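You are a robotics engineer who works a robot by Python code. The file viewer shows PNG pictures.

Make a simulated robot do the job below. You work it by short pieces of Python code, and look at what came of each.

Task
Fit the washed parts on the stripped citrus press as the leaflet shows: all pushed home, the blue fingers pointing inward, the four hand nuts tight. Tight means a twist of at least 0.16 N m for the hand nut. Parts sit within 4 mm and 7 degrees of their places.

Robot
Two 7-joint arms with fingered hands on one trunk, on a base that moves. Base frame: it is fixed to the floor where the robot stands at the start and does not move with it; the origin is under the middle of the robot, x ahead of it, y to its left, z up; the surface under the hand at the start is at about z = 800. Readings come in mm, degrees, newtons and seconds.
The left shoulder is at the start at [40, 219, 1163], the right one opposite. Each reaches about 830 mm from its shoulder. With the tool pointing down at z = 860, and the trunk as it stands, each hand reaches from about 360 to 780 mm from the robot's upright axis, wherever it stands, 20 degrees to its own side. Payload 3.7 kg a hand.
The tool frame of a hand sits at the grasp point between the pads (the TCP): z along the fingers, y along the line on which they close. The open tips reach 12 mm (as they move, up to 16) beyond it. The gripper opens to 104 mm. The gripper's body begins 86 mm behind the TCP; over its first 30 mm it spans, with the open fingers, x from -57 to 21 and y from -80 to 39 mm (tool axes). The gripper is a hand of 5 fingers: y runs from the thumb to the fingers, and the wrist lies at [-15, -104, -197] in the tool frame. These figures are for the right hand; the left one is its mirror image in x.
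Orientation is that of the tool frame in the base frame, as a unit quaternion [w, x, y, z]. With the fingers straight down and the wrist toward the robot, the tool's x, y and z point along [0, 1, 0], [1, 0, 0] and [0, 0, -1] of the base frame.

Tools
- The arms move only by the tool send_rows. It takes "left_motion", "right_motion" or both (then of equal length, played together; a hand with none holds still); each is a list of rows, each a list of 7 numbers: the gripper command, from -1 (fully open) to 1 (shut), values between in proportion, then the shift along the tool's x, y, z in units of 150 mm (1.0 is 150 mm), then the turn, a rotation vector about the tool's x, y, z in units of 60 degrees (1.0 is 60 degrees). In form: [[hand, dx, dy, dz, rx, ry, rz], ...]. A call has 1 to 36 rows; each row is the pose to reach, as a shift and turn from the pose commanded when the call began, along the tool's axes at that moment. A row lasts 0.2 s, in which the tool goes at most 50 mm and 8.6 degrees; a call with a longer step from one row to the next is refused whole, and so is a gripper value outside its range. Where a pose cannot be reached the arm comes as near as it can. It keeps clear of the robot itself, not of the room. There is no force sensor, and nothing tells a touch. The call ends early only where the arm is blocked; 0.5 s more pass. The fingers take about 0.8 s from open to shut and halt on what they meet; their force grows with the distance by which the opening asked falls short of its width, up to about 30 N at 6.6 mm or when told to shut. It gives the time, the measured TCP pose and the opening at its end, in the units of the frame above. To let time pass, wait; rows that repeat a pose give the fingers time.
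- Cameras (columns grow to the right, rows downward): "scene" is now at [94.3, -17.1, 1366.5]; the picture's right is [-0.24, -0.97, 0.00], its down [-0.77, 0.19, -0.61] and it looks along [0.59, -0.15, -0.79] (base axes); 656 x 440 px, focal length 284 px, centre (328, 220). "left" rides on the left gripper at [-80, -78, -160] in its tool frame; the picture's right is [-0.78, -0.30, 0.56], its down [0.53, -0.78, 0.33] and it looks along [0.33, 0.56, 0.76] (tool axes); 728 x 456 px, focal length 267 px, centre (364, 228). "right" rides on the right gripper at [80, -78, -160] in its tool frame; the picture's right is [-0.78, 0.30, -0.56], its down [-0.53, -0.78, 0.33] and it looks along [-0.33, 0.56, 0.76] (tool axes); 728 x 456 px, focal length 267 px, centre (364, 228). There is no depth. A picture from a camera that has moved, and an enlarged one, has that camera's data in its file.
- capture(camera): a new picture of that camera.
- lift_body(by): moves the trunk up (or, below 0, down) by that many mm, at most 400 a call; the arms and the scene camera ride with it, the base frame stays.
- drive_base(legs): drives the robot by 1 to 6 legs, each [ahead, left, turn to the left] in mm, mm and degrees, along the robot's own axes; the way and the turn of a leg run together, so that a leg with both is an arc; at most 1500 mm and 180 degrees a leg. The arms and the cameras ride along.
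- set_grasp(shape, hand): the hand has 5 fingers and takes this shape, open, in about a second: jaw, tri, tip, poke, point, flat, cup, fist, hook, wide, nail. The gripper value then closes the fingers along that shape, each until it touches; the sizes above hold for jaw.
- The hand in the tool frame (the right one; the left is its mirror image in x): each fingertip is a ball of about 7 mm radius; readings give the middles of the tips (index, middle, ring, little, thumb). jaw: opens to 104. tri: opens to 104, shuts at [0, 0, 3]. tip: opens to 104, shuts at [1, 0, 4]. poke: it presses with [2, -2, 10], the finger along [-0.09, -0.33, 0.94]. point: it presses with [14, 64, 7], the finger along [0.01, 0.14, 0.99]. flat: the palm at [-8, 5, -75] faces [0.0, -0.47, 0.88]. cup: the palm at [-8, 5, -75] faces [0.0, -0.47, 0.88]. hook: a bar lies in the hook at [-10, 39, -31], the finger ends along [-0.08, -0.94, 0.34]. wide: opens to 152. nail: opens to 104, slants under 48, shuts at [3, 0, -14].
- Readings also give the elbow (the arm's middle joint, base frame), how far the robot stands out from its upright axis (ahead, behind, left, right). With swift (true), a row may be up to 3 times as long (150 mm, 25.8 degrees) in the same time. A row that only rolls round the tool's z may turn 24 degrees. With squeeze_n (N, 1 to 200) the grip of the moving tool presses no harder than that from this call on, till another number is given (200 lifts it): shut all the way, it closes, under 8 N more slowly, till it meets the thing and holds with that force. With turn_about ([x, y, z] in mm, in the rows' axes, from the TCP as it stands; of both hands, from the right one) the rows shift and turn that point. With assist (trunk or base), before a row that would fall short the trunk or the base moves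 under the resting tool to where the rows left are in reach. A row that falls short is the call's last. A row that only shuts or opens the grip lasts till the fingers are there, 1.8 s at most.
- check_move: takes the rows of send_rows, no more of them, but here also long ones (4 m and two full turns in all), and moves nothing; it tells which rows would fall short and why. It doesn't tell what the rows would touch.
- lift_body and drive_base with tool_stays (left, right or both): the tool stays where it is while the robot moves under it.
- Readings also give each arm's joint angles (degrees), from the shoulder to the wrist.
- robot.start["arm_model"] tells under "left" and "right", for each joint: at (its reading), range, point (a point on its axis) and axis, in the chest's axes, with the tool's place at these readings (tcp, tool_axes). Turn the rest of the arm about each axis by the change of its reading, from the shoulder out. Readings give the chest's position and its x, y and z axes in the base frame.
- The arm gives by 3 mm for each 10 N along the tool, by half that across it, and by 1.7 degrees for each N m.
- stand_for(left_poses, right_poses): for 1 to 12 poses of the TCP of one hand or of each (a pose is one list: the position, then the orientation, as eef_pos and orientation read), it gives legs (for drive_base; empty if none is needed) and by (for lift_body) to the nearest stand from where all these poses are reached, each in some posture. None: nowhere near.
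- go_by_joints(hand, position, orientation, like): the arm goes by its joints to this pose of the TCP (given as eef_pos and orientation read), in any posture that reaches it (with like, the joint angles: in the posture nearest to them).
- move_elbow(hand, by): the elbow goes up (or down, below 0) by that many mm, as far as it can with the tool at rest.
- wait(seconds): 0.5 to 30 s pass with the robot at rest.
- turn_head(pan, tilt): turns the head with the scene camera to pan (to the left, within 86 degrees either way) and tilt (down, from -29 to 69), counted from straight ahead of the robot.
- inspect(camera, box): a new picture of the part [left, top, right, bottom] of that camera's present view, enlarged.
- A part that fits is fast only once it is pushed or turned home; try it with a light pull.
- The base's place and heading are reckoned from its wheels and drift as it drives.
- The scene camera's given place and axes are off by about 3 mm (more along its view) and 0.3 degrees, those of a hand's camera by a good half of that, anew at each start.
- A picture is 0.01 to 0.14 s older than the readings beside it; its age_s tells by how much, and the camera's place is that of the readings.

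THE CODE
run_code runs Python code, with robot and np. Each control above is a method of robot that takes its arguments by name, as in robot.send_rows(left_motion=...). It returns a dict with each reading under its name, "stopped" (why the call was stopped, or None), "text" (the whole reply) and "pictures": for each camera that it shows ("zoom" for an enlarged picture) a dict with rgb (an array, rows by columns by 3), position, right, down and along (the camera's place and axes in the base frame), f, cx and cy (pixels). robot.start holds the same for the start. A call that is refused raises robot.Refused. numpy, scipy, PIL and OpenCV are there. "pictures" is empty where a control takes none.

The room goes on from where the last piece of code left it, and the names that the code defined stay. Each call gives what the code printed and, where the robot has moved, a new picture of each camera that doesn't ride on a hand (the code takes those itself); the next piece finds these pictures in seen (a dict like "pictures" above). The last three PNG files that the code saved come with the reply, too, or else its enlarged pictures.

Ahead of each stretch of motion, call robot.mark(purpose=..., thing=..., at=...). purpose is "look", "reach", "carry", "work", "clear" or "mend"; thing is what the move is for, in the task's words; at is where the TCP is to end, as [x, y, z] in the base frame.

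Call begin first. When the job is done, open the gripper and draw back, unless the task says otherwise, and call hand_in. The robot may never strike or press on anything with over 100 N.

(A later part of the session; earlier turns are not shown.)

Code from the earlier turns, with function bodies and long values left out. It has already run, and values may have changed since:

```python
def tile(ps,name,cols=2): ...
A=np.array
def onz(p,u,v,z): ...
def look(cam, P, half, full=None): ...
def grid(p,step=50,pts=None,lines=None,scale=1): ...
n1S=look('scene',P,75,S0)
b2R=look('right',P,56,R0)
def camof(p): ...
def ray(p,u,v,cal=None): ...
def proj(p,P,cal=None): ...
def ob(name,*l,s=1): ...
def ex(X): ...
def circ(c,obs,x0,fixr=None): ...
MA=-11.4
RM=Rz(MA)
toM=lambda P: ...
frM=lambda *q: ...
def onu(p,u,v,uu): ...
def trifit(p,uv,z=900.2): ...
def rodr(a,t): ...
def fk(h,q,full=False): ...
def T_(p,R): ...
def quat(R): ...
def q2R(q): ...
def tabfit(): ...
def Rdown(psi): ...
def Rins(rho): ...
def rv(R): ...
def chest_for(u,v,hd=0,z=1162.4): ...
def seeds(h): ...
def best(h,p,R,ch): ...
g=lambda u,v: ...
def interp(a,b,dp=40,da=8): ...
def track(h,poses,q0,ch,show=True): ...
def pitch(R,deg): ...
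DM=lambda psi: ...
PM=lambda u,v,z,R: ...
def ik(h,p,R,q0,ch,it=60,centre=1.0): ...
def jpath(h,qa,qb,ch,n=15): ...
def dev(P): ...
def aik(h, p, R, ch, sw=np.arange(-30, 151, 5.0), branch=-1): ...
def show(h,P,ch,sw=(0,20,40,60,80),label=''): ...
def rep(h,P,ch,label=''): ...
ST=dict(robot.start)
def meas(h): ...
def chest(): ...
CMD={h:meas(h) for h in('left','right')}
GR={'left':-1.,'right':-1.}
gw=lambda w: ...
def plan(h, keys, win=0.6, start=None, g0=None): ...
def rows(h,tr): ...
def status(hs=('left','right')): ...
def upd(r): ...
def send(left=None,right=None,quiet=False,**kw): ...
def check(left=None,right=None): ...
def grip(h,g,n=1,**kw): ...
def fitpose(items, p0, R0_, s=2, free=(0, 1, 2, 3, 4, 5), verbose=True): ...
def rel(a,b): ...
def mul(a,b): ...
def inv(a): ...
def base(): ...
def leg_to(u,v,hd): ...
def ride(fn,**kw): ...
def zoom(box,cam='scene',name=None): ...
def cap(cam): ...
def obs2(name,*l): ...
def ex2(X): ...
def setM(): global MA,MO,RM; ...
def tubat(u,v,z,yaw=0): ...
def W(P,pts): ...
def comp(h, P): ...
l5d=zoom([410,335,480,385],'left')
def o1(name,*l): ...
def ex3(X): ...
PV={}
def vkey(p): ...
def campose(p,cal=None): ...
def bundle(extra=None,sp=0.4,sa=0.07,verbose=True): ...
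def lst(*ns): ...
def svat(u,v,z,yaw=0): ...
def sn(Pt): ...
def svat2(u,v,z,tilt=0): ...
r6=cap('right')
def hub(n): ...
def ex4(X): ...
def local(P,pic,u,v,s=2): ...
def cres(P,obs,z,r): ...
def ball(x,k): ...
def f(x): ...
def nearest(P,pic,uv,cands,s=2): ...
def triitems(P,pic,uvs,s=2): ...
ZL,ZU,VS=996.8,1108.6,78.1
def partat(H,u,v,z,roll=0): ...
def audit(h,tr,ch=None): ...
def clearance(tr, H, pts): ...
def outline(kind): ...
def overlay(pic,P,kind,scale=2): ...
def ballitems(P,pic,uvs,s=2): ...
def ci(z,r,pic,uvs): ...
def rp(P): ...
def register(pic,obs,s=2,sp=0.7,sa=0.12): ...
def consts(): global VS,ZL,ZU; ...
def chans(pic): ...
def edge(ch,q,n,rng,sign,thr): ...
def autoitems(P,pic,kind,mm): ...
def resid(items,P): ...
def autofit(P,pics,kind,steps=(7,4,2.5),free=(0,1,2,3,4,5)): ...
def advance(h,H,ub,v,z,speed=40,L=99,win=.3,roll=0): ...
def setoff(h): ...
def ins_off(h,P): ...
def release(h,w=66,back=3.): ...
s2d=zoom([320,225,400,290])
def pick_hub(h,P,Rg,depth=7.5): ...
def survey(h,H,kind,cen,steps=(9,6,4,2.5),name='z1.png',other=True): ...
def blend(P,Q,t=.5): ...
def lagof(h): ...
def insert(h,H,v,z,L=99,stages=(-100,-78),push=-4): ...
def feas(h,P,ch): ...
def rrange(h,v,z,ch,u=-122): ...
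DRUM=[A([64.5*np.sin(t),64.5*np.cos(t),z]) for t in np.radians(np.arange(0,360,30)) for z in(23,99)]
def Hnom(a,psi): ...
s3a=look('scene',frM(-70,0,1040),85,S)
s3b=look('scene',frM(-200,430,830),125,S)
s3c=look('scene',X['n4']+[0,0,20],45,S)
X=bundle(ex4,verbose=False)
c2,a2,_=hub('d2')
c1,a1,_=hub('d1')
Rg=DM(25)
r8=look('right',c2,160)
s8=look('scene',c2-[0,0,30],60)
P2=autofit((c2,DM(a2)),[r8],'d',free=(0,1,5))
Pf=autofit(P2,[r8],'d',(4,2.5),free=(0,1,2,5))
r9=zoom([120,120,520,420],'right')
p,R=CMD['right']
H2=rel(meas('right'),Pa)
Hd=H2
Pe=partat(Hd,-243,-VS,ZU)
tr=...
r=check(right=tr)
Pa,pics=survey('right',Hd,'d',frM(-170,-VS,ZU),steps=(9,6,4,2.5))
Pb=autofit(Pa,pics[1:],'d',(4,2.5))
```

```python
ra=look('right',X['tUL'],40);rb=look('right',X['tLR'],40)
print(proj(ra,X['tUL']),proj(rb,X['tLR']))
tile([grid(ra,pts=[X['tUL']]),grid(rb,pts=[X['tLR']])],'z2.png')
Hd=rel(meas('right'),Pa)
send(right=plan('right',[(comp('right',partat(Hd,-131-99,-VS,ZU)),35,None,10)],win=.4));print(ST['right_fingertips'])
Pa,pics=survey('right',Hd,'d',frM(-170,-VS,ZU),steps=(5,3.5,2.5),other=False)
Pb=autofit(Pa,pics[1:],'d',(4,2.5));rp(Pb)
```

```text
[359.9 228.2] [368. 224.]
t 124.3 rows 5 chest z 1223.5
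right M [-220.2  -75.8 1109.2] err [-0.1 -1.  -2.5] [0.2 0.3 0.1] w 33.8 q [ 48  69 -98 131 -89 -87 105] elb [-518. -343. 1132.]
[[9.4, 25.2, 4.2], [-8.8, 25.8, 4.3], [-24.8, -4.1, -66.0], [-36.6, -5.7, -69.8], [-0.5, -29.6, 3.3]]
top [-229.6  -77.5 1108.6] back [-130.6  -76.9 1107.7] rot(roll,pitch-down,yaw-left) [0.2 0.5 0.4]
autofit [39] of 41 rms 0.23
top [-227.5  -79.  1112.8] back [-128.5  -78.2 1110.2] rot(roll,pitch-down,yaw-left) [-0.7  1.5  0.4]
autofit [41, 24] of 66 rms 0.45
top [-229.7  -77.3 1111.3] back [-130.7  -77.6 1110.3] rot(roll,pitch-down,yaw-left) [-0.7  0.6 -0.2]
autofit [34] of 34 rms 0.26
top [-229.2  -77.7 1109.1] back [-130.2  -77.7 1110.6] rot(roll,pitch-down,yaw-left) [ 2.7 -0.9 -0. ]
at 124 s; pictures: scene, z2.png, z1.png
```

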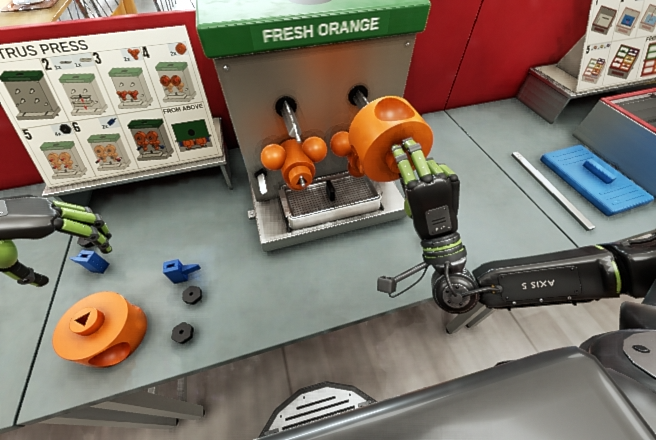

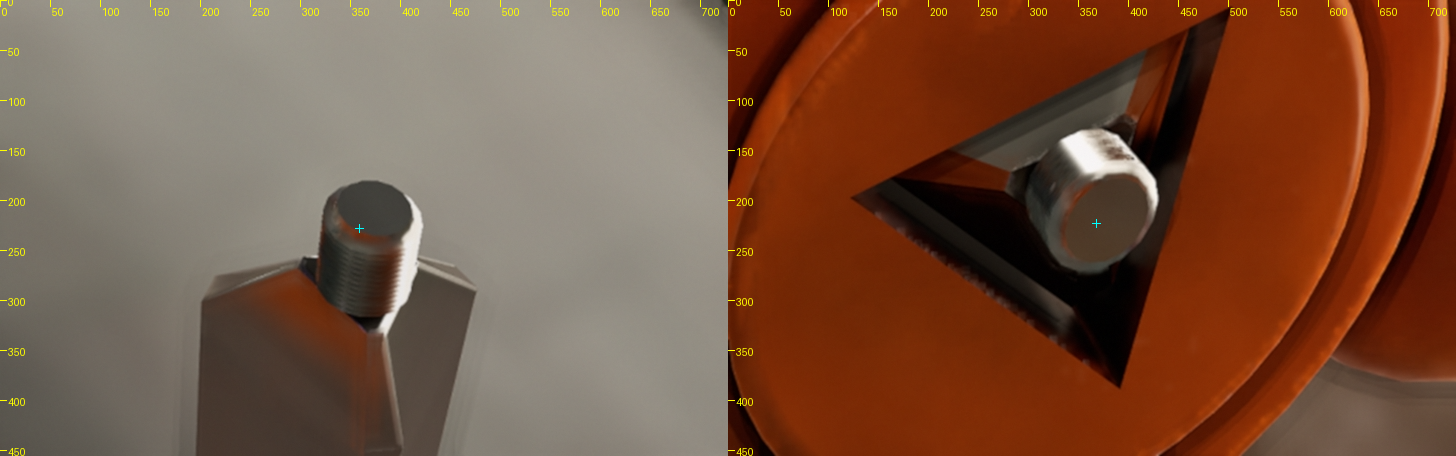

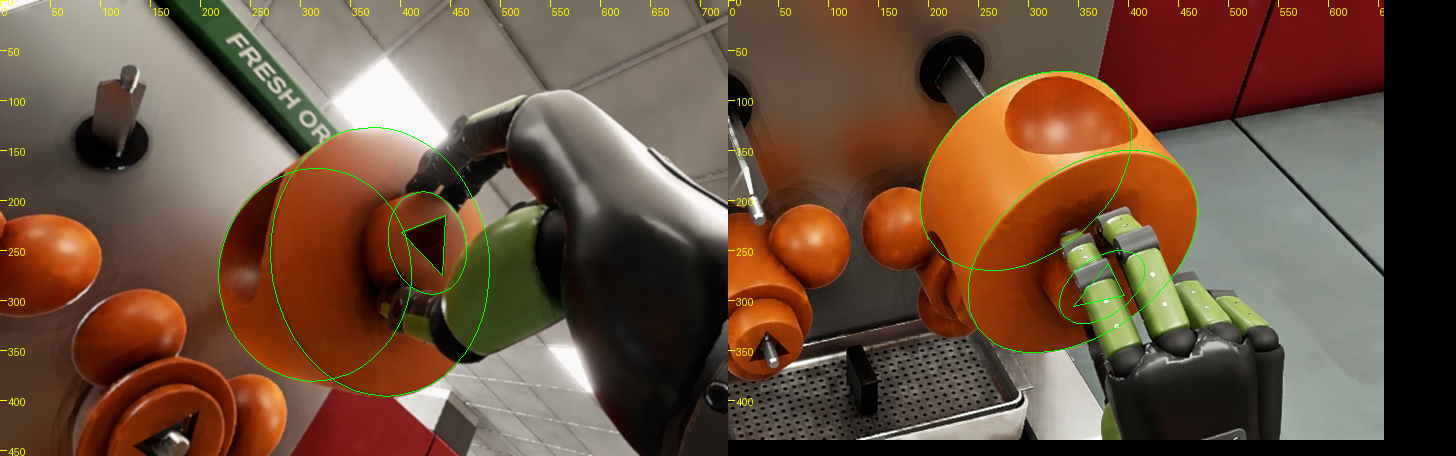

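```python
Hd=rel(meas('right'),Pa)
ok=insert('right',Hd,-VS,ZU+.6)
Pa,pics=survey('right',Hd,'d',frM(-70,-VS,ZU),steps=(5,3.5,2.5),other=False)
```

```text
t 126.0 rows 6 chest z 1223.5
right M [-190.   -76.4 1111.7] err [-0.7 -0.8 -0.1] [ 0.1  0.2 -0.1] w 33.6 q [ 50  66 -96 126 -87 -85 107] elb [-504. -339. 1127.]
[[9.4, 25.2, 4.2], [-8.8, 25.8, 4.3], [-24.8, -4.1, -66.0], [-36.6, -5.7, -69.8], [-0.5, -29.6, 3.3]]
top [-199.6  -77.9 1113.6] back [-100.6  -78.3 1113.9] rot(roll,pitch-down,yaw-left) [-0.1 -0.1 -0.2]
lag [ 0.6 -0.2 -2.4]
t 127.4 rows 5 chest z 1223.1
right M [-169.   -76.8 1111.3] err [-1.7 -1.2 -0.5] [-0.1  0.2  0.2] w 33.6 q [ 53  64 -97 123 -84 -84 109] elb [-488. -330. 1127.]
[[9.4, 25.2, 4.2], [-8.8, 25.8, 4.3], [-24.8, -4.1, -66.0], [-36.6, -5.7, -69.8], [-0.5, -29.6, 3.3]]
top [-178.6  -78.3 1113.2] back [ -79.6  -78.2 1113.5] rot(roll,pitch-down,yaw-left) [-0.3 -0.2  0.1]
lag [ 1.6  0.2 -2. ]
t 129.7 rows 11 chest z 1221.4
right M [ -99.5  -75.4 1112.9] err [-6.2  0.1  1.1] [-0.   0.1 -0.1] w 33.9 q [ 56  57 -92 110 -80 -77 114] elb [-455. -312. 1116.]
[[7.6, 26.1, 3.5], [-8.8, 25.8, 4.3], [-24.8, -4.1, -66.0], [-36.6, -5.7, -69.8], [1.4, -28.1, 4.0]] lag [ 6.1 -1.1 -3.6]
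top [-109.1  -76.9 1114.8] back [ -10.1  -77.3 1115.3] rot(roll,pitch-down,yaw-left) [-0.2 -0.3 -0.2]
top [-109.1  -76.9 1114.8] back [ -10.1  -77.3 1115.3] rot(roll,pitch-down,yaw-left) [-0.2 -0.3 -0.2]
autofit [31] of 32 rms 0.46
top [-111.5  -75.8 1111.2] back [ -12.5  -77.8 1111.7] rot(roll,pitch-down,yaw-left) [ 1.4 -0.3 -1.1]
autofit [34, 18] of 53 rms 0.55
top [-111.7  -76.6 1111. ] back [ -12.7  -77.1 1112.3] rot(roll,pitch-down,yaw-left) [ 5.4 -0.8 -0.2]
at 130 s; pictures: scene, z1.png
```

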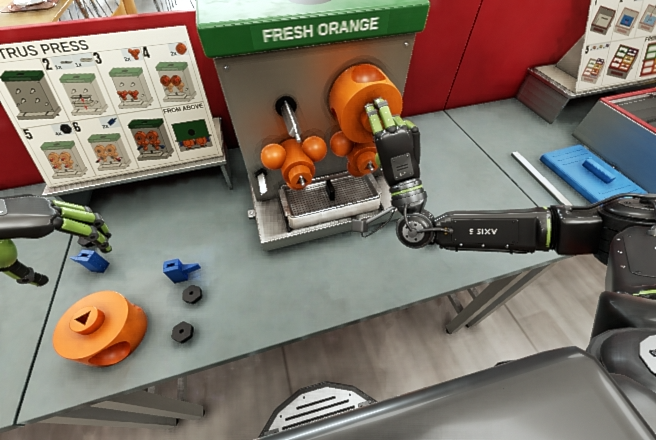

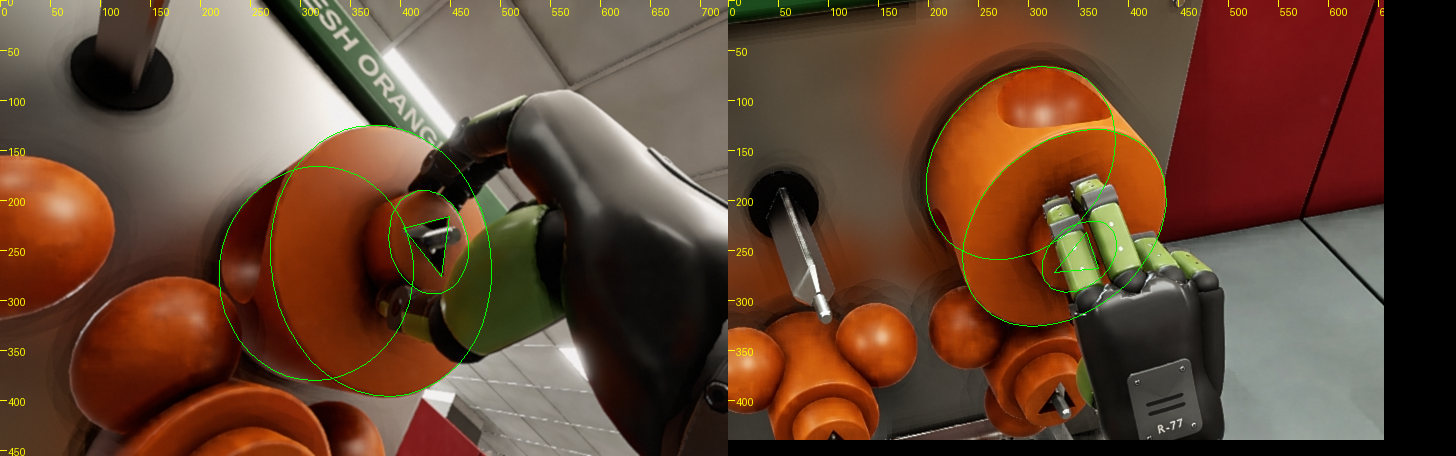

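```python
ra=look('right',X['tUR']+RM@A([8,0,0]),40);rb=look('right',X['tUL'],40)
sa=look('scene',frM(-30,-VS,ZU+30),45)
tile([grid(ra,pts=[X['tUR'],frM(-108,-VS,ZU)]),grid(rb,pts=[X['tUL']]),grid(sa,lines=[W((frM(-107.5,-VS,ZU),Rins(0)),l) for l in outline('d')])],'z1.png')
```

```text
at 130 s; pictures: z1.png
```

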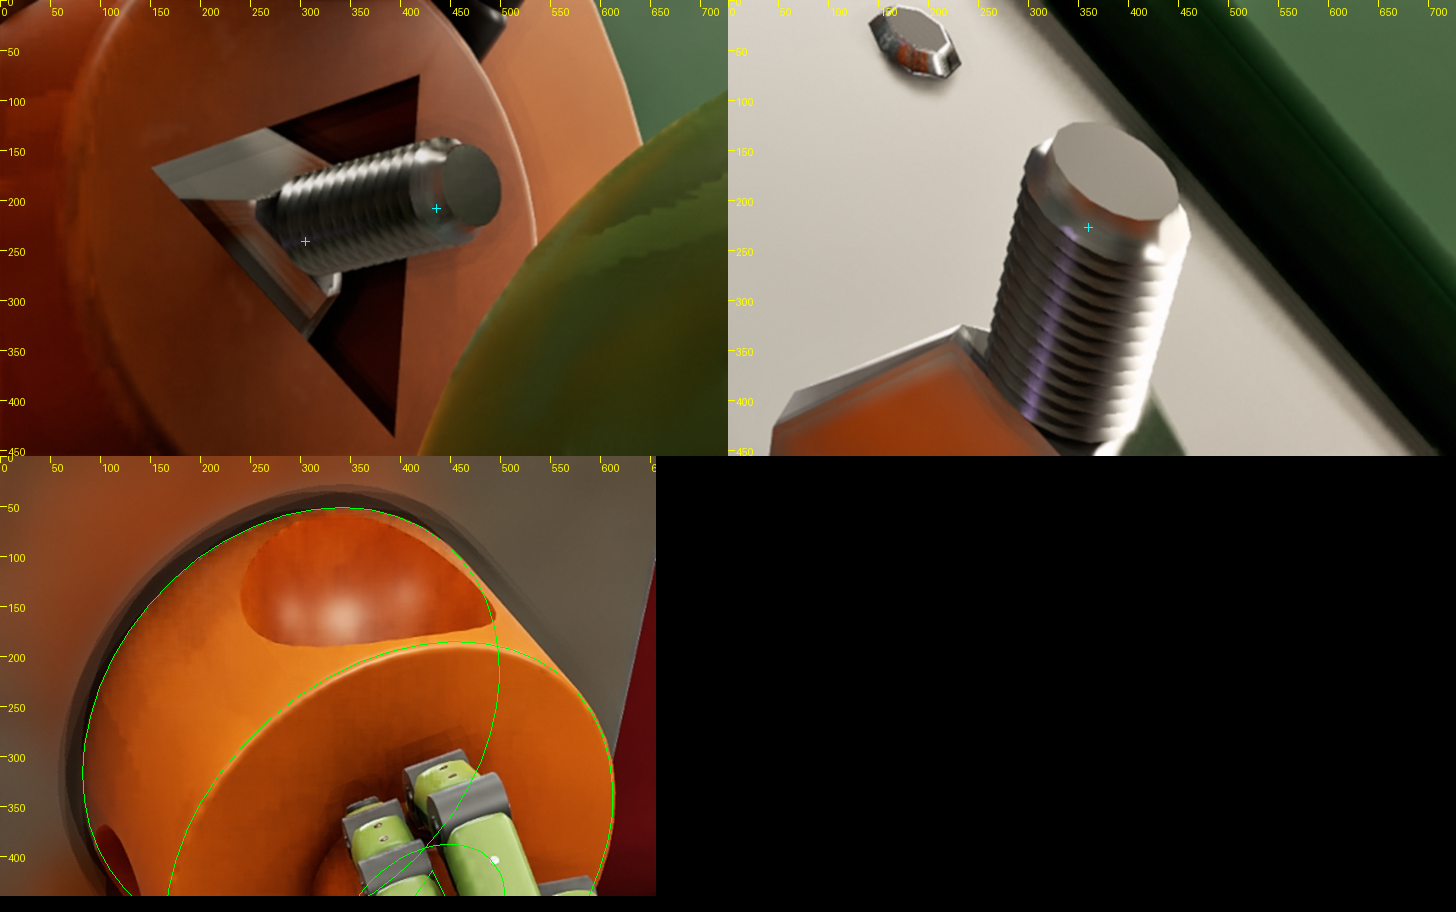

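```python
def lobes(pic,n,uvs,s=1):
    q=A([onz(pic,u/s,v/s,X[n][2]-.3) for u,v in uvs])-X[n];an=np.arctan2(q[:,1],q[:,0])-np.radians(MA)
    a=np.degrees(np.angle(np.exp(6j*an).sum()))/6;print(n,'lobe angle',round(a,1),np.linalg.norm(q[:,:2],axis=1));return a
NA={}
NA['n4']=lobes(s2d,'n4',[(343,261),(405,289),(411,346),(359,379),(295,351),(291,292)])
NA['n1']=lobes(l5d,'n1',[(322,60),(460,100),(531,300),(412,422),(262,357),(208,190)])
NA['n2']=lobes(n1S,'n2',[(750,370),(815,400),(810,473),(730,516),(661,478),(668,410)],2)
NA['n3']=lobes(b2R,'n3',[(514,54),(570,73),(595,124),(553,149),(494,128),(469,78)])
robot.mark(purpose='clear',thing='drum',at=frM(-215,-215,960).tolist())
t0,P0=release('right',back=5)
trR=t0+plan('right',[((P0[0]-RM[:,0]*40,P0[1]),90,None),((P0[0]+RM@A([-80,-15,-5]),P0[1]),160,None)],start=P0,g0=gw(66),win=.4)
send(right=trR)
robot.mark(purpose='reach',thing='drum',at=(c1-[0,0,7]).tolist())
r=upd(robot.set_grasp(shape='tri',hand='left'));GR['left']=-1.;print(r['left_fingertips'])
Rg=DM(-45)
trL=plan('left',[((c1+[0,0,80]+RM@A([0,-10,0]),Rg),150,gw(66)),((c1+[0,0,26],Rg),90,gw(64))])
Rn=DM(NA['n4']+30+(0 if NA['n4']>-10 else 60));print(NA)
trR=plan('right',[(PM(-185,-200,1060,pitch(DM(25),55)),170,None),(PM(-215,-235,950,Rn),170,gw(56))])
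audit('right',trR);audit('left',trL);r=check(left=trL,right=trR)
```

```text
n4 lobe angle -4.2 [20.7 21.2 20.5 20.4 20.9 20.4]
n1 lobe angle -9.2 [20.5 21.  20.8 20.7 20.7 20.8]
n2 lobe angle 0.3 [20.5 20.7 20.5 20.3 20.4 21.4]
n3 lobe angle 6.5 [20.1 21.5 20.6 21.5 21.4 19.8]
t 133.2 rows 10 chest z 1221.7
right M [-179.7  -90.4 1106.6] err [-1.4  0.1 -0.2] [ 0.1  0.2 -0.1] w 65.0 q [ 51  67 -96 124 -86 -84 111] elb [-508. -342. 1130.]
[[-9.0, 58.8, 3.1], [9.1, 59.9, 4.5], [25.9, -7.1, -50.6], [36.7, -8.9, -55.8], [-0.6, -59.3, 2.0]]
{'n4': np.float64(-4.195312125665201), 'n1': np.float64(-9.21003446248168), 'n2': np.float64(0.34356519214361136), 'n3': np.float64(6.5056031299731485)}
margins [21, 19, 17, 16, 16, 17, 18, 19, 20, 22, 24, 27, 30, 34, 36, 37]
margins [28, 28, 28, 28, 28, 29, 30, 32, 32, 33]
16 rows: every row is in reach
left fingertips at the last pose, as now bent (base frame): [[439.0, 179.0, 924.0], [454.0, 188.0, 923.0], [432.0, 253.0, 978.0], [440.0, 260.0, 983.0], [381.0, 282.0, 925.0]]
right fingertips at the last pose, as now bent (base frame): [[328.0, -512.0, 946.0], [332.0, -530.0, 946.0], [291.0, -557.0, 1006.0], [291.0, -568.0, 1012.0], [251.0, -541.0, 947.0]]
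at 134 s; pictures: scene
```

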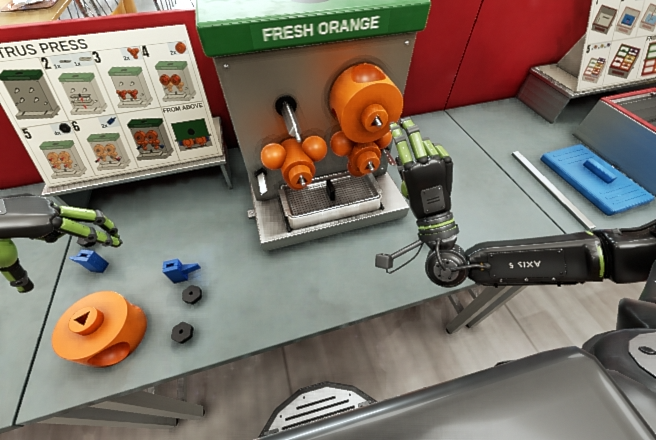

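```python
send(left=trL,right=trR)
l8=look('left',c1,160);s8=look('scene',c1-[0,0,30],70)
P1=autofit((c1,DM(a1)),[l8],'d',free=(0,1,5));print(toM(P1[0]),np.degrees(rv(P1[1]@DM(a1).T)),toM(c1))
Rw=cap('right');rn4=look('right',X['n4'],45,Rw)
tile([overlay(l8,P1,'d',1),overlay(s8,P1,'d',1),grid(Rw),grid(rn4,pts=[X['n4']])],'z1.png')
```

```text
t 138.5 rows 16 chest z 1222.1
left M [-244.2  536.3  926.4] err [ 0.5 -0.   2.1] [ 0.3  0.2 -0.3] w 63.3 q [ 62  93 -83 112 106 -38 -36] elb [-569.  706. 1222.]
right M [-215.8 -236.4  950.2] err [-0.8 -1.4  0.2] [0.2 0.2 0.1] w 56.4 q [-34 130 -12 107  26  11  80] elb [-486. -303. 1378.]
autofit [46] of 47 rms 0.43
[-244.9  535.4  898.3] [ 0.   0.  -0.4] [-244.7  536.3  898.3]
at 139 s; pictures: scene, z1.png
```

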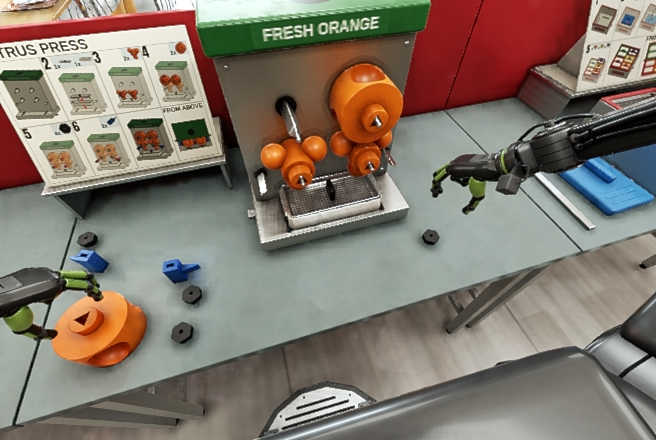

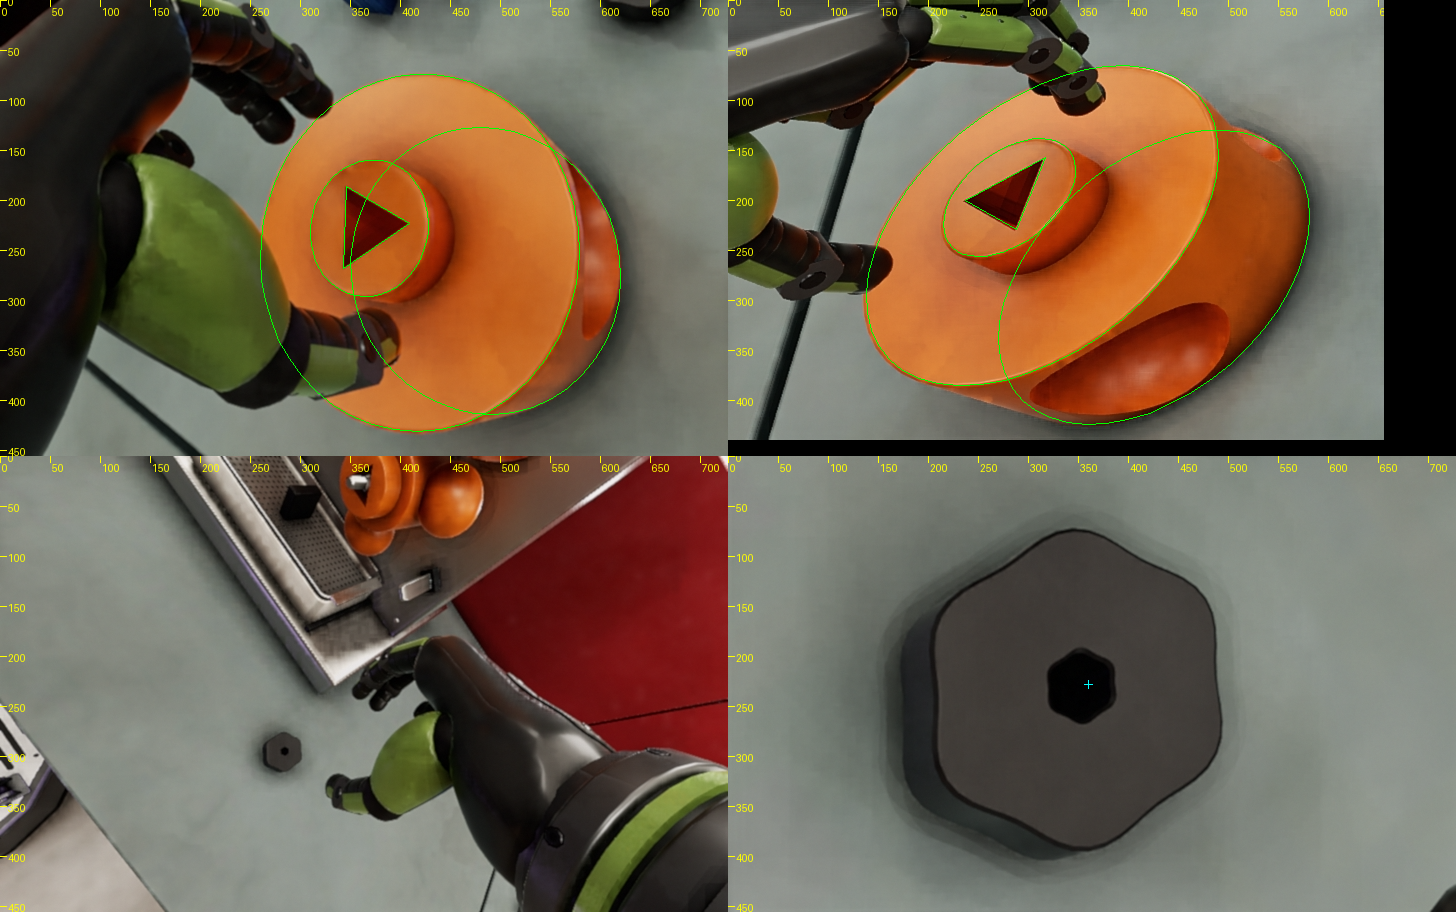

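```python
pick_hub('left',P1,Rg,7.0)
l9=zoom([208,120,608,420],'left');Pa=autofit(P1,[l9],'d',free=(0,1,5));Hd=rel(meas('left'),Pa);print(Hd[0],np.degrees(rv(Hd[1])))
robot.mark(purpose='carry',thing='drum',at=partat(Hd,-107,VS,ZU)[0].tolist())
p,R=CMD['left'];Pe=partat(Hd,-243,VS,ZU)
tr=plan('left',[((p+[0,0,25],R),60,None),((p+[0,0,75],R),140,None),(PM(-205,500,1020,pitch(DM(-35),45)),190,None,30),(PM(-228,380,1045,pitch(DM(-15),88)),190,None,30),((Pe[0]+RM@A([0,120,-22]),Pe[1]),180,None),(Pe,130,None)])
audit('left',tr);r=check(left=tr);clearance(tr,Hd,DRUM);assert 'every row' in r['text']
send(left=tr);print(ST['left_fingertips'])
Pa,pics=survey('left',Hd,'d',frM(-170,VS,ZU),steps=(12,8,5,2.5),other=False)
Pb=autofit(Pa,pics[1:],'d',(4,2.5));rp(Pb)
```

```text
t 141.7 rows 1 chest z 1222.2
left M [-245.5  533.4  890.5] err [-0.9 -1.1  1.3] [-0.   0.3 -0.2] w 33.5 q [ 59  91 -86 110 106 -32 -39] elb [-559.  705. 1215.]
[[-9.2, 22.7, 4.4], [10.3, 24.2, 2.9], [23.6, -7.7, -61.2], [36.5, -7.4, -67.0], [0.0, -31.0, 3.8]]
autofit [48] of 48 rms 0.56
[ 0.9 -2.  -7.8] [ 0.1  0.3 -5.3]
margins [35, 34, 33, 32, 30, 28, 25, 22, 20, 17, 15, 14, 12, 11, 10, 9, 9, 10, 12, 14, 16, 16, 16, 16, 17, 19, 21, 24, 27, 30, 32, 29, 29]
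33 rows: every row is in reach
left fingertips at the last pose, as now bent (base frame): [[335.0, -232.0, 1136.0], [339.0, -213.0, 1139.0], [278.0, -184.0, 1108.0], [275.0, -171.0, 1109.0], [337.0, -218.0, 1083.0]]
[(None, 800), (None, 806), (None, 817), (None, 836), (None, 855), (None, 869), (None, 875), (None, 878), (None, 881), (None, 886), (None, 892), (None, 899), (None, 906), (None, 912), (None, 919), (None, 926), (None, 934), (None, 943), (None, 954), (None, 962), (None, 972), (None, 982), (None, 991), (None, 1000), (-141, 1008), (-143, 1017), (-144, 1024), (-144, 1030), (-144, 1035), (-144, 1039), (-144, 1043), (-144, 1045), (-144, 1046)]
t 150.3 rows 33 chest z 1222.4
left M [-234.7   76.  1113.6] err [ 0.5 -1.   1. ] [ 0.2  0.1 -0. ] w 32.0 q [  21    4  -75  110   80   71 -108] elb [-466.  389.  929.]
[[-8.7, 22.6, 4.3], [8.8, 23.0, 4.4], [24.9, -4.7, -65.0], [36.9, -6.1, -70.2], [-0.9, -31.7, 3.4]]
top [-242.5   77.1 1111.7] back [-143.5   77.  1111.6] rot(roll,pitch-down,yaw-left) [ 0.2  0.1 -0. ]
autofit [43] of 43 rms 0.42
top [-238.8   80.2 1110.1] back [-140.4   71.5 1104.8] rot(roll,pitch-down,yaw-left) [-1.   3.1 -5. ]
autofit [43, 10] of 56 rms 0.58
top [-240.8   79.3 1109. ] back [-142.3   71.3 1104.6] rot(roll,pitch-down,yaw-left) [-0.7  2.5 -4.6]
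autofit [28] of 29 rms 0.22
top [-245.    78.6 1109.8] back [-146.4   69.7 1108.3] rot(roll,pitch-down,yaw-left) [ 7.2  0.5 -5.2]
at 150 s; pictures: scene, z1.png
```

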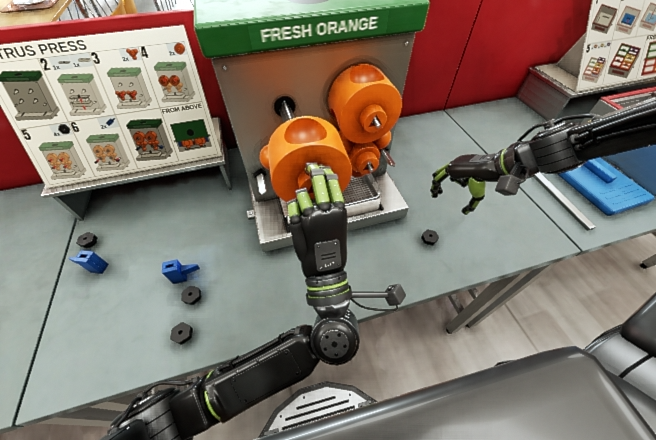

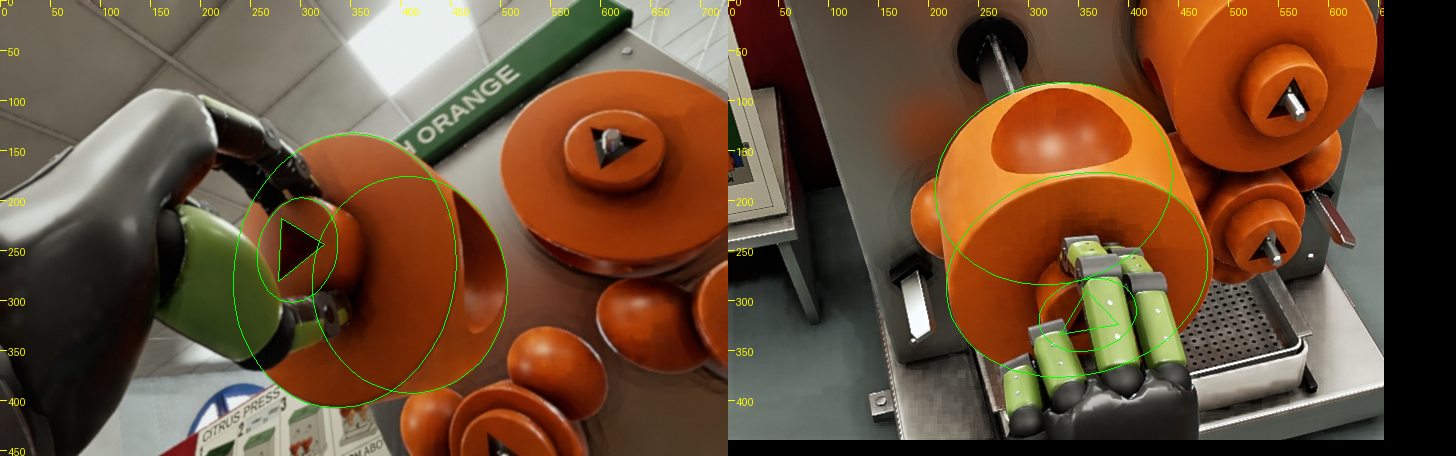

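```python
la=look('left',X['tUR'],40);lb=look('left',X['tLL'],40);lc=look('left',X['tLR'],40);sb=look('scene',frM(-60,0,1090),70)
print(proj(la,X['tUR']),proj(lb,X['tLL']),proj(lc,X['tLR']))
tile([grid(la,pts=[X['tUR']]),grid(lb,pts=[X['tLL']]),grid(lc,pts=[X['tLR']]),grid(sb,pts=[X['tUR'],X['tLR'],X['rUL']])],'z2.png')
```

```text
[362.5 226.8] [362.8 228.5] [691.1 227.6]
at 150 s; pictures: z2.png
```

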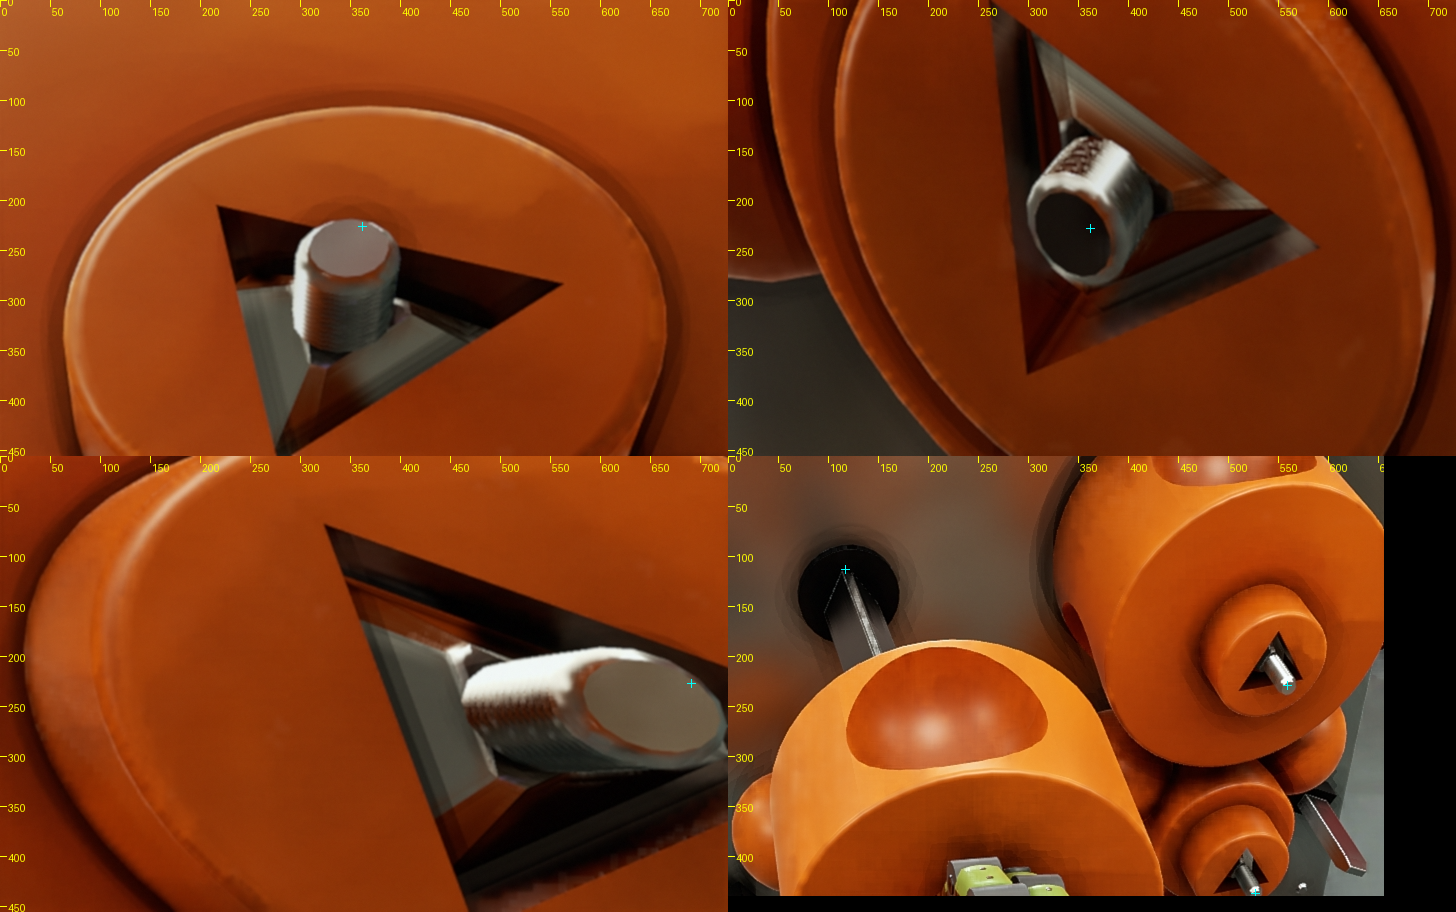

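```python
o1('tUR',(la,349,248));o1('tLL',(lb,345,234));o1('tLR',(lc,651,249))
X=bundle(ex4,verbose=False);setM();consts();print(PV[vkey(la)].round(2))
Pa=autofit(Pa,pics[:1],'d',(4,2.5));rp(Pa)
Pb=autofit(Pa,pics[1:],'d',(4,2.5));rp(Pb)
Pa=autofit(Pa,pics,'d',(4,2.5));rp(Pa)
pvl=PV[vkey(la)].copy()
Hd=rel(meas('left'),Pa)
send(left=plan('left',[(comp('left',partat(Hd,-131-99,VS,ZU)),35,None,10)],win=.4));print(ST['left_fingertips'])
PV[vkey(cap('left'))]=pvl
Pa,pics=survey('left',Hd,'d',frM(-170,VS,ZU),steps=(5,3.5,2.5),other=False)
Pb=autofit(Pa,pics[1:],'d',(4,2.5));rp(Pb)
```

```text
{'scene': [0.56, -0.17, -2.47, -0.08, 0.03, 0.26], 'left': [1.16, -0.25, 1.17, 0.09, -0.05, 0.05], 'right': [1.37, -1.48, 0.8, -0.08, -0.18, 0.02]} {0: [1.31, 2.7, 0.33], 1: [1.49, 0.86, 0.29], 2: [1.42, -1.13, 0.24], 3: [0.0, 0.0, 0.0]} rms 0.55 sd [0.7 0.7 0.6 0.4 0.5 0.4 0.6 0.5 0.5]
M [ 550.4 -339.6    0. ] -11.183856811774035
998.7276483681469 1110.75292627778 78.05193035526582
[ 0.1 -0.3 -0.2  0.   0.  -0.1]
autofit [42] of 43 rms 0.39
top [-239.8   78.8 1110.4] back [-141.3   70.  1104.9] rot(roll,pitch-down,yaw-left) [-1.   3.2 -5.1]
autofit [12] of 12 rms 0.39
top [-222.9   75.  1094.2] back [-124.    76.6 1091.1] rot(roll,pitch-down,yaw-left) [45.3  2.   0.2]
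autofit [43, 6] of 49 rms 0.48
top [-240.7   78.4 1109.9] back [-142.2   69.8 1104.8] rot(roll,pitch-down,yaw-left) [-1.   3.  -4.9]
t 151.6 rows 5 chest z 1222.4
left M [-225.7   75.3 1114.7] err [-0.5 -0.7  1.1] [ 0.4 -0.2  0. ] w 32.0 q [  22    2  -75  104   75   73 -108] elb [-460.  375.  930.]
[[-8.7, 22.6, 4.3], [8.8, 23.0, 4.4], [24.9, -4.7, -65.0], [36.9, -6.1, -70.2], [-0.9, -31.7, 3.4]]
top [-231.1   78.3 1110.8] back [-132.1   78.4 1111.2] rot(roll,pitch-down,yaw-left) [ 0.2 -0.2  0.1]
autofit [51] of 54 rms 0.41
top [-230.5   77.8 1110.5] back [-131.5   78.6 1110.2] rot(roll,pitch-down,yaw-left) [-0.1  0.1  0.4]
autofit [49, 27] of 81 rms 0.51
top [-233.2   76.3 1108.9] back [-134.2   77.7 1110.4] rot(roll,pitch-down,yaw-left) [ 0.1 -0.9  0.8]
autofit [29] of 29 rms 0.45
top [-231.5   76.  1106.6] back [-132.5   76.5 1107.4] rot(roll,pitch-down,yaw-left) [-0.2 -0.4  0.3]
at 152 s; pictures: scene, z1.png
```

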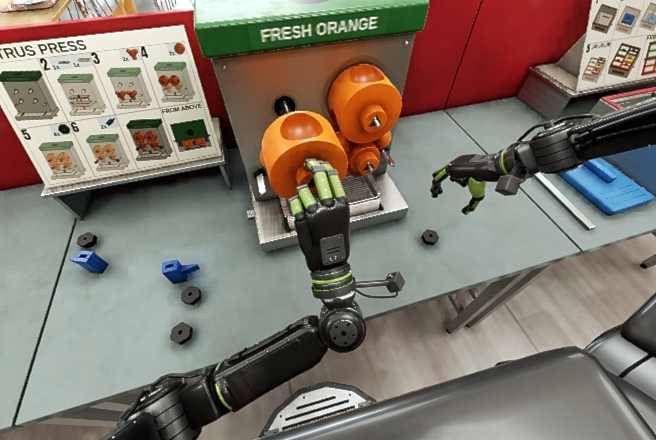

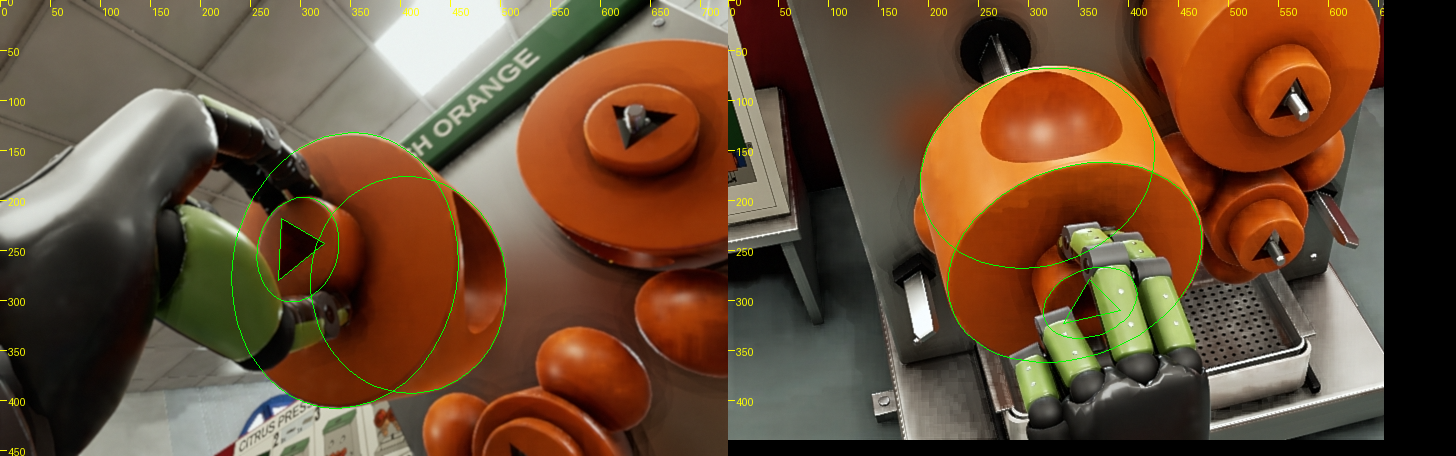

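```python
Hd=rel(meas('left'),Pa)
ok=insert('left',Hd,VS,ZU+.4,stages=(-104,-78))
Pa,pics=survey('left',Hd,'d',frM(-70,VS,ZU),steps=(5,3.5,2.5),other=False)
la=look('left',X['tUL']+RM@A([8,0,0]),40);sa=look('scene',frM(-30,VS,ZU+30),45)
tile([grid(la,pts=[X['tUL'],frM(-108,VS,ZU)]),grid(sa,lines=[W((frM(-107.5,VS,ZU),Rins(0)),l) for l in outline('d')])],'z1.png')
```

```text
t 153.1 rows 6 chest z 1222.7
left M [-195.4   77.2 1118.2] err [-0.5 -0.5  2.4] [ 0.2 -0.   0.2] w 32.0 q [  25    2  -72  102   79   71 -106] elb [-449.  373.  937.]
[[-8.7, 22.6, 4.3], [8.8, 23.0, 4.4], [24.9, -4.7, -65.0], [36.9, -6.1, -70.2], [-0.9, -31.7, 3.4]]
top [-203.    78.2 1112.5] back [-104.    78.4 1112.2] rot(roll,pitch-down,yaw-left) [-0.1  0.2  0.1]
lag [-0.1 -0.2 -1.3]
t 154.4 rows 5 chest z 1222.9
left M [-168.3   77.7 1116.2] err [0.5 0.  0.4] [ 0.3  0.1 -0.1] w 32.0 q [  28    2  -70   99   81   70 -103] elb [-434.  371.  944.]
[[-8.7, 22.6, 4.3], [8.8, 23.0, 4.4], [24.9, -4.7, -65.0], [36.9, -6.1, -70.2], [-0.9, -31.7, 3.4]]
top [-176.    78.8 1110.5] back [ -77.    78.7 1110. ] rot(roll,pitch-down,yaw-left) [-0.   0.3 -0.1]
lag [-1.1 -0.7  0.7]
t 156.7 rows 11 chest z 1221.7
left M [ -99.9   76.  1116.9] err [-5.  -1.7  1.1] [ 0.3 -0.1  0.1] w 31.7 q [ 34   0 -65  88  84  67 -94] elb [-402.  364.  965.]
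[[-8.4, 20.8, 4.4], [9.4, 23.0, 3.4], [24.9, -4.7, -65.0], [36.9, -6.1, -70.2], [-0.6, -33.2, 2.5]] lag [ 4.5  0.9 -0. ]
top [-107.5   77.1 1111.2] back [  -8.5   77.2 1111. ] rot(roll,pitch-down,yaw-left) [-0.1  0.1  0.1]
top [-107.5   77.1 1111.2] back [  -8.5   77.2 1111. ] rot(roll,pitch-down,yaw-left) [-0.1  0.1  0.1]
autofit [37] of 40 rms 0.54
top [-110.7   76.9 1110.8] back [ -11.8   77.6 1112.9] rot(roll,pitch-down,yaw-left) [ 0.4 -1.2  0.4]
autofit [36, 17] of 55 rms 0.47
top [-110.4   77.2 1110.9] back [ -11.4   77.6 1112.2] rot(roll,pitch-down,yaw-left) [ 0.2 -0.7  0.2]
at 157 s; pictures: scene, z1.png
```

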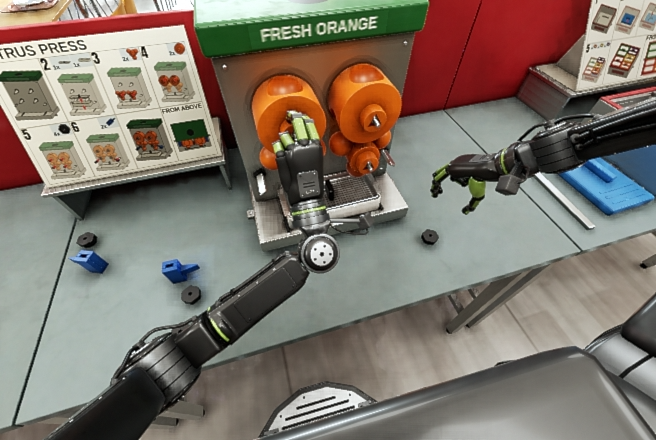

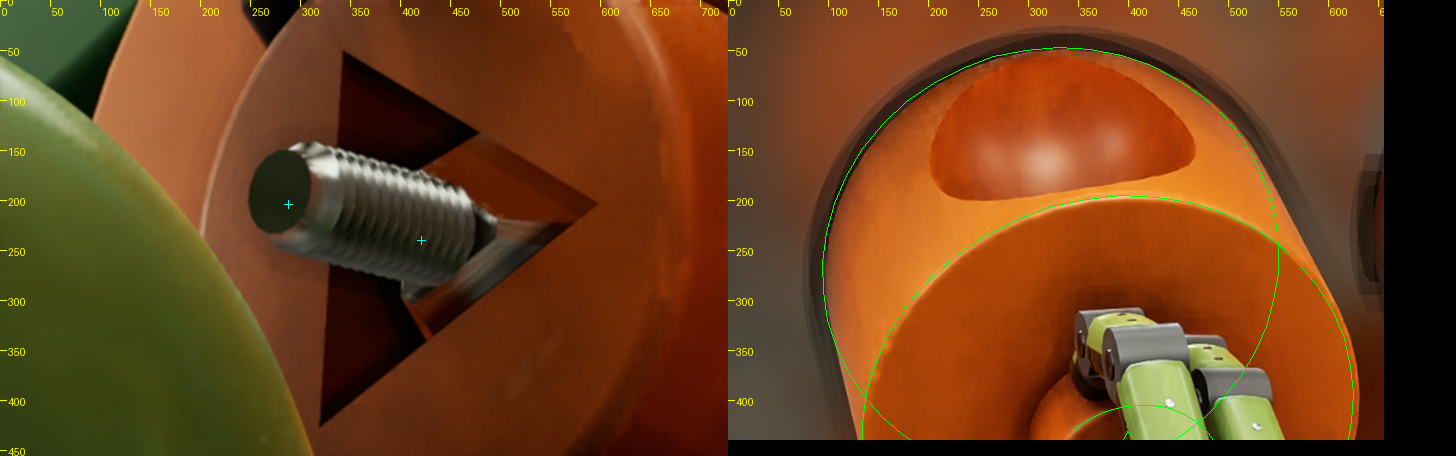

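```python
robot.mark(purpose='clear',thing='drum',at=frM(-215,360,1000).tolist())
t0,P0=release('left',back=4)
trL=t0+plan('left',[((P0[0]-RM[:,0]*40,P0[1]),90,None),((P0[0]+RM@A([-90,25,-5]),P0[1]),160,None),(PM(-205,230,1060,pitch(DM(-40),60)),180,None),(PM(-215,360,1000,DM(-90)),180,gw(56))],start=P0,g0=gw(66),win=.5)
audit('left',trL);r=check(left=trL);assert 'every row' in r['text']
send(left=trL)
Lw=cap('left');grid(Lw).save('z1.png')
# nut shape from a low view
ln=look('left',X['n4'],30,Lw);grid(ln).save('z2.png')
grid(r6,scale=1).save('z3.png')
```

```text
margins [28, 28, 28, 28, 28, 28, 28, 30, 32, 33, 25, 18, 12, 6, 2, 0, -2, -1, 1, 4, 9, 14, 20, 26, 32, 36, 37]
27 rows: left hand would fall short: row 16, 17, 18, 19, 20, 21, 22, 23, 24, 25, 26, 27 (row 16: joint 4 at its end (1 is at the shoulder); short by 7.0 mm and 3.0 degrees; another posture of the arm reaches the last pose; with assist the robot looks for a place from which the rows are in reach)
left fingertips at the last pose, as now bent (base frame): [[396.0, 36.0, 998.0], [413.0, 31.0, 999.0], [434.0, 53.0, 1067.0], [446.0, 53.0, 1073.0], [415.0, 87.0, 999.0]]
Traceback (most recent call last):
  File "code98", line 5, in <module>
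    audit('left',trL);r=check(left=trL);assert 'every row' in r['text']
                                               ^^^^^^^^^^^^^^^^^^^^^^^^
AssertionError
at 157 s; pictures: scene
```

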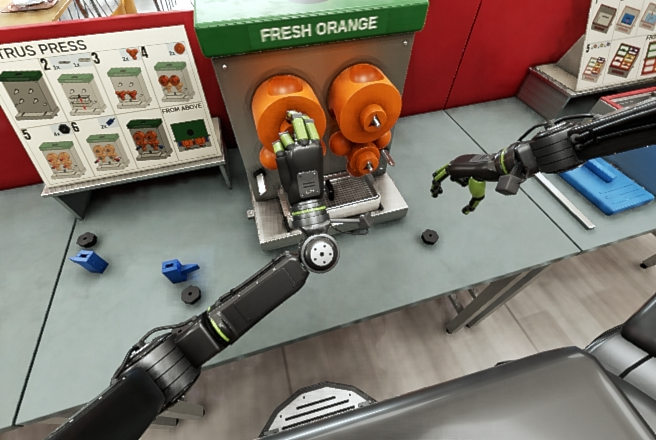

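```python
trL=t0+plan('left',[((P0[0]-RM[:,0]*40,P0[1]),90,None),((P0[0]+RM@A([-80,30,-15]),P0[1]),160,None),(PM(-170,260,1000,pitch(DM(-35),75)),180,None),(PM(-150,350,985,pitch(DM(-60),35)),180,None),(PM(-205,372,985,DM(-90)),180,gw(56))],start=P0,g0=gw(66),win=.5)
audit('left',trL);r=check(left=trL);assert 'every row' in r['text']
send(left=trL)
Lw=cap('left');ln=look('left',X['n4'],30,Lw);ln2=look('left',X['n2'],50,Lw)
tile([grid(Lw),grid(ln),grid(ln2,pts=[X['n2']])],'z1.png')
```

```text
margins [28, 28, 28, 28, 28, 28, 28, 30, 33, 36, 31, 26, 23, 21, 18, 15, 13, 13, 14, 16, 19, 21, 25, 28, 32, 37, 39, 40]
28 rows: left hand would fall short: row 21, 22, 23, 24, 25, 26, 27, 28 (row 21: joint 3, 5 at its end (1 is at the shoulder); short by 6.0 mm and 4.0 degrees; another posture of the arm reaches the last pose; with assist the robot looks for a place from which the rows are in reach)
left fingertips at the last pose, as now bent (base frame): [[408.0, 46.0, 983.0], [425.0, 41.0, 984.0], [446.0, 63.0, 1052.0], [458.0, 63.0, 1058.0], [427.0, 97.0, 984.0]]
Traceback (most recent call last):
  File "code99", line 3, in <module>
    audit('left',trL);r=check(left=trL);assert 'every row' in r['text']
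                                               ^^^^^^^^^^^^^^^^^^^^^^^^
AssertionError
at 157 s; pictures: scene
```

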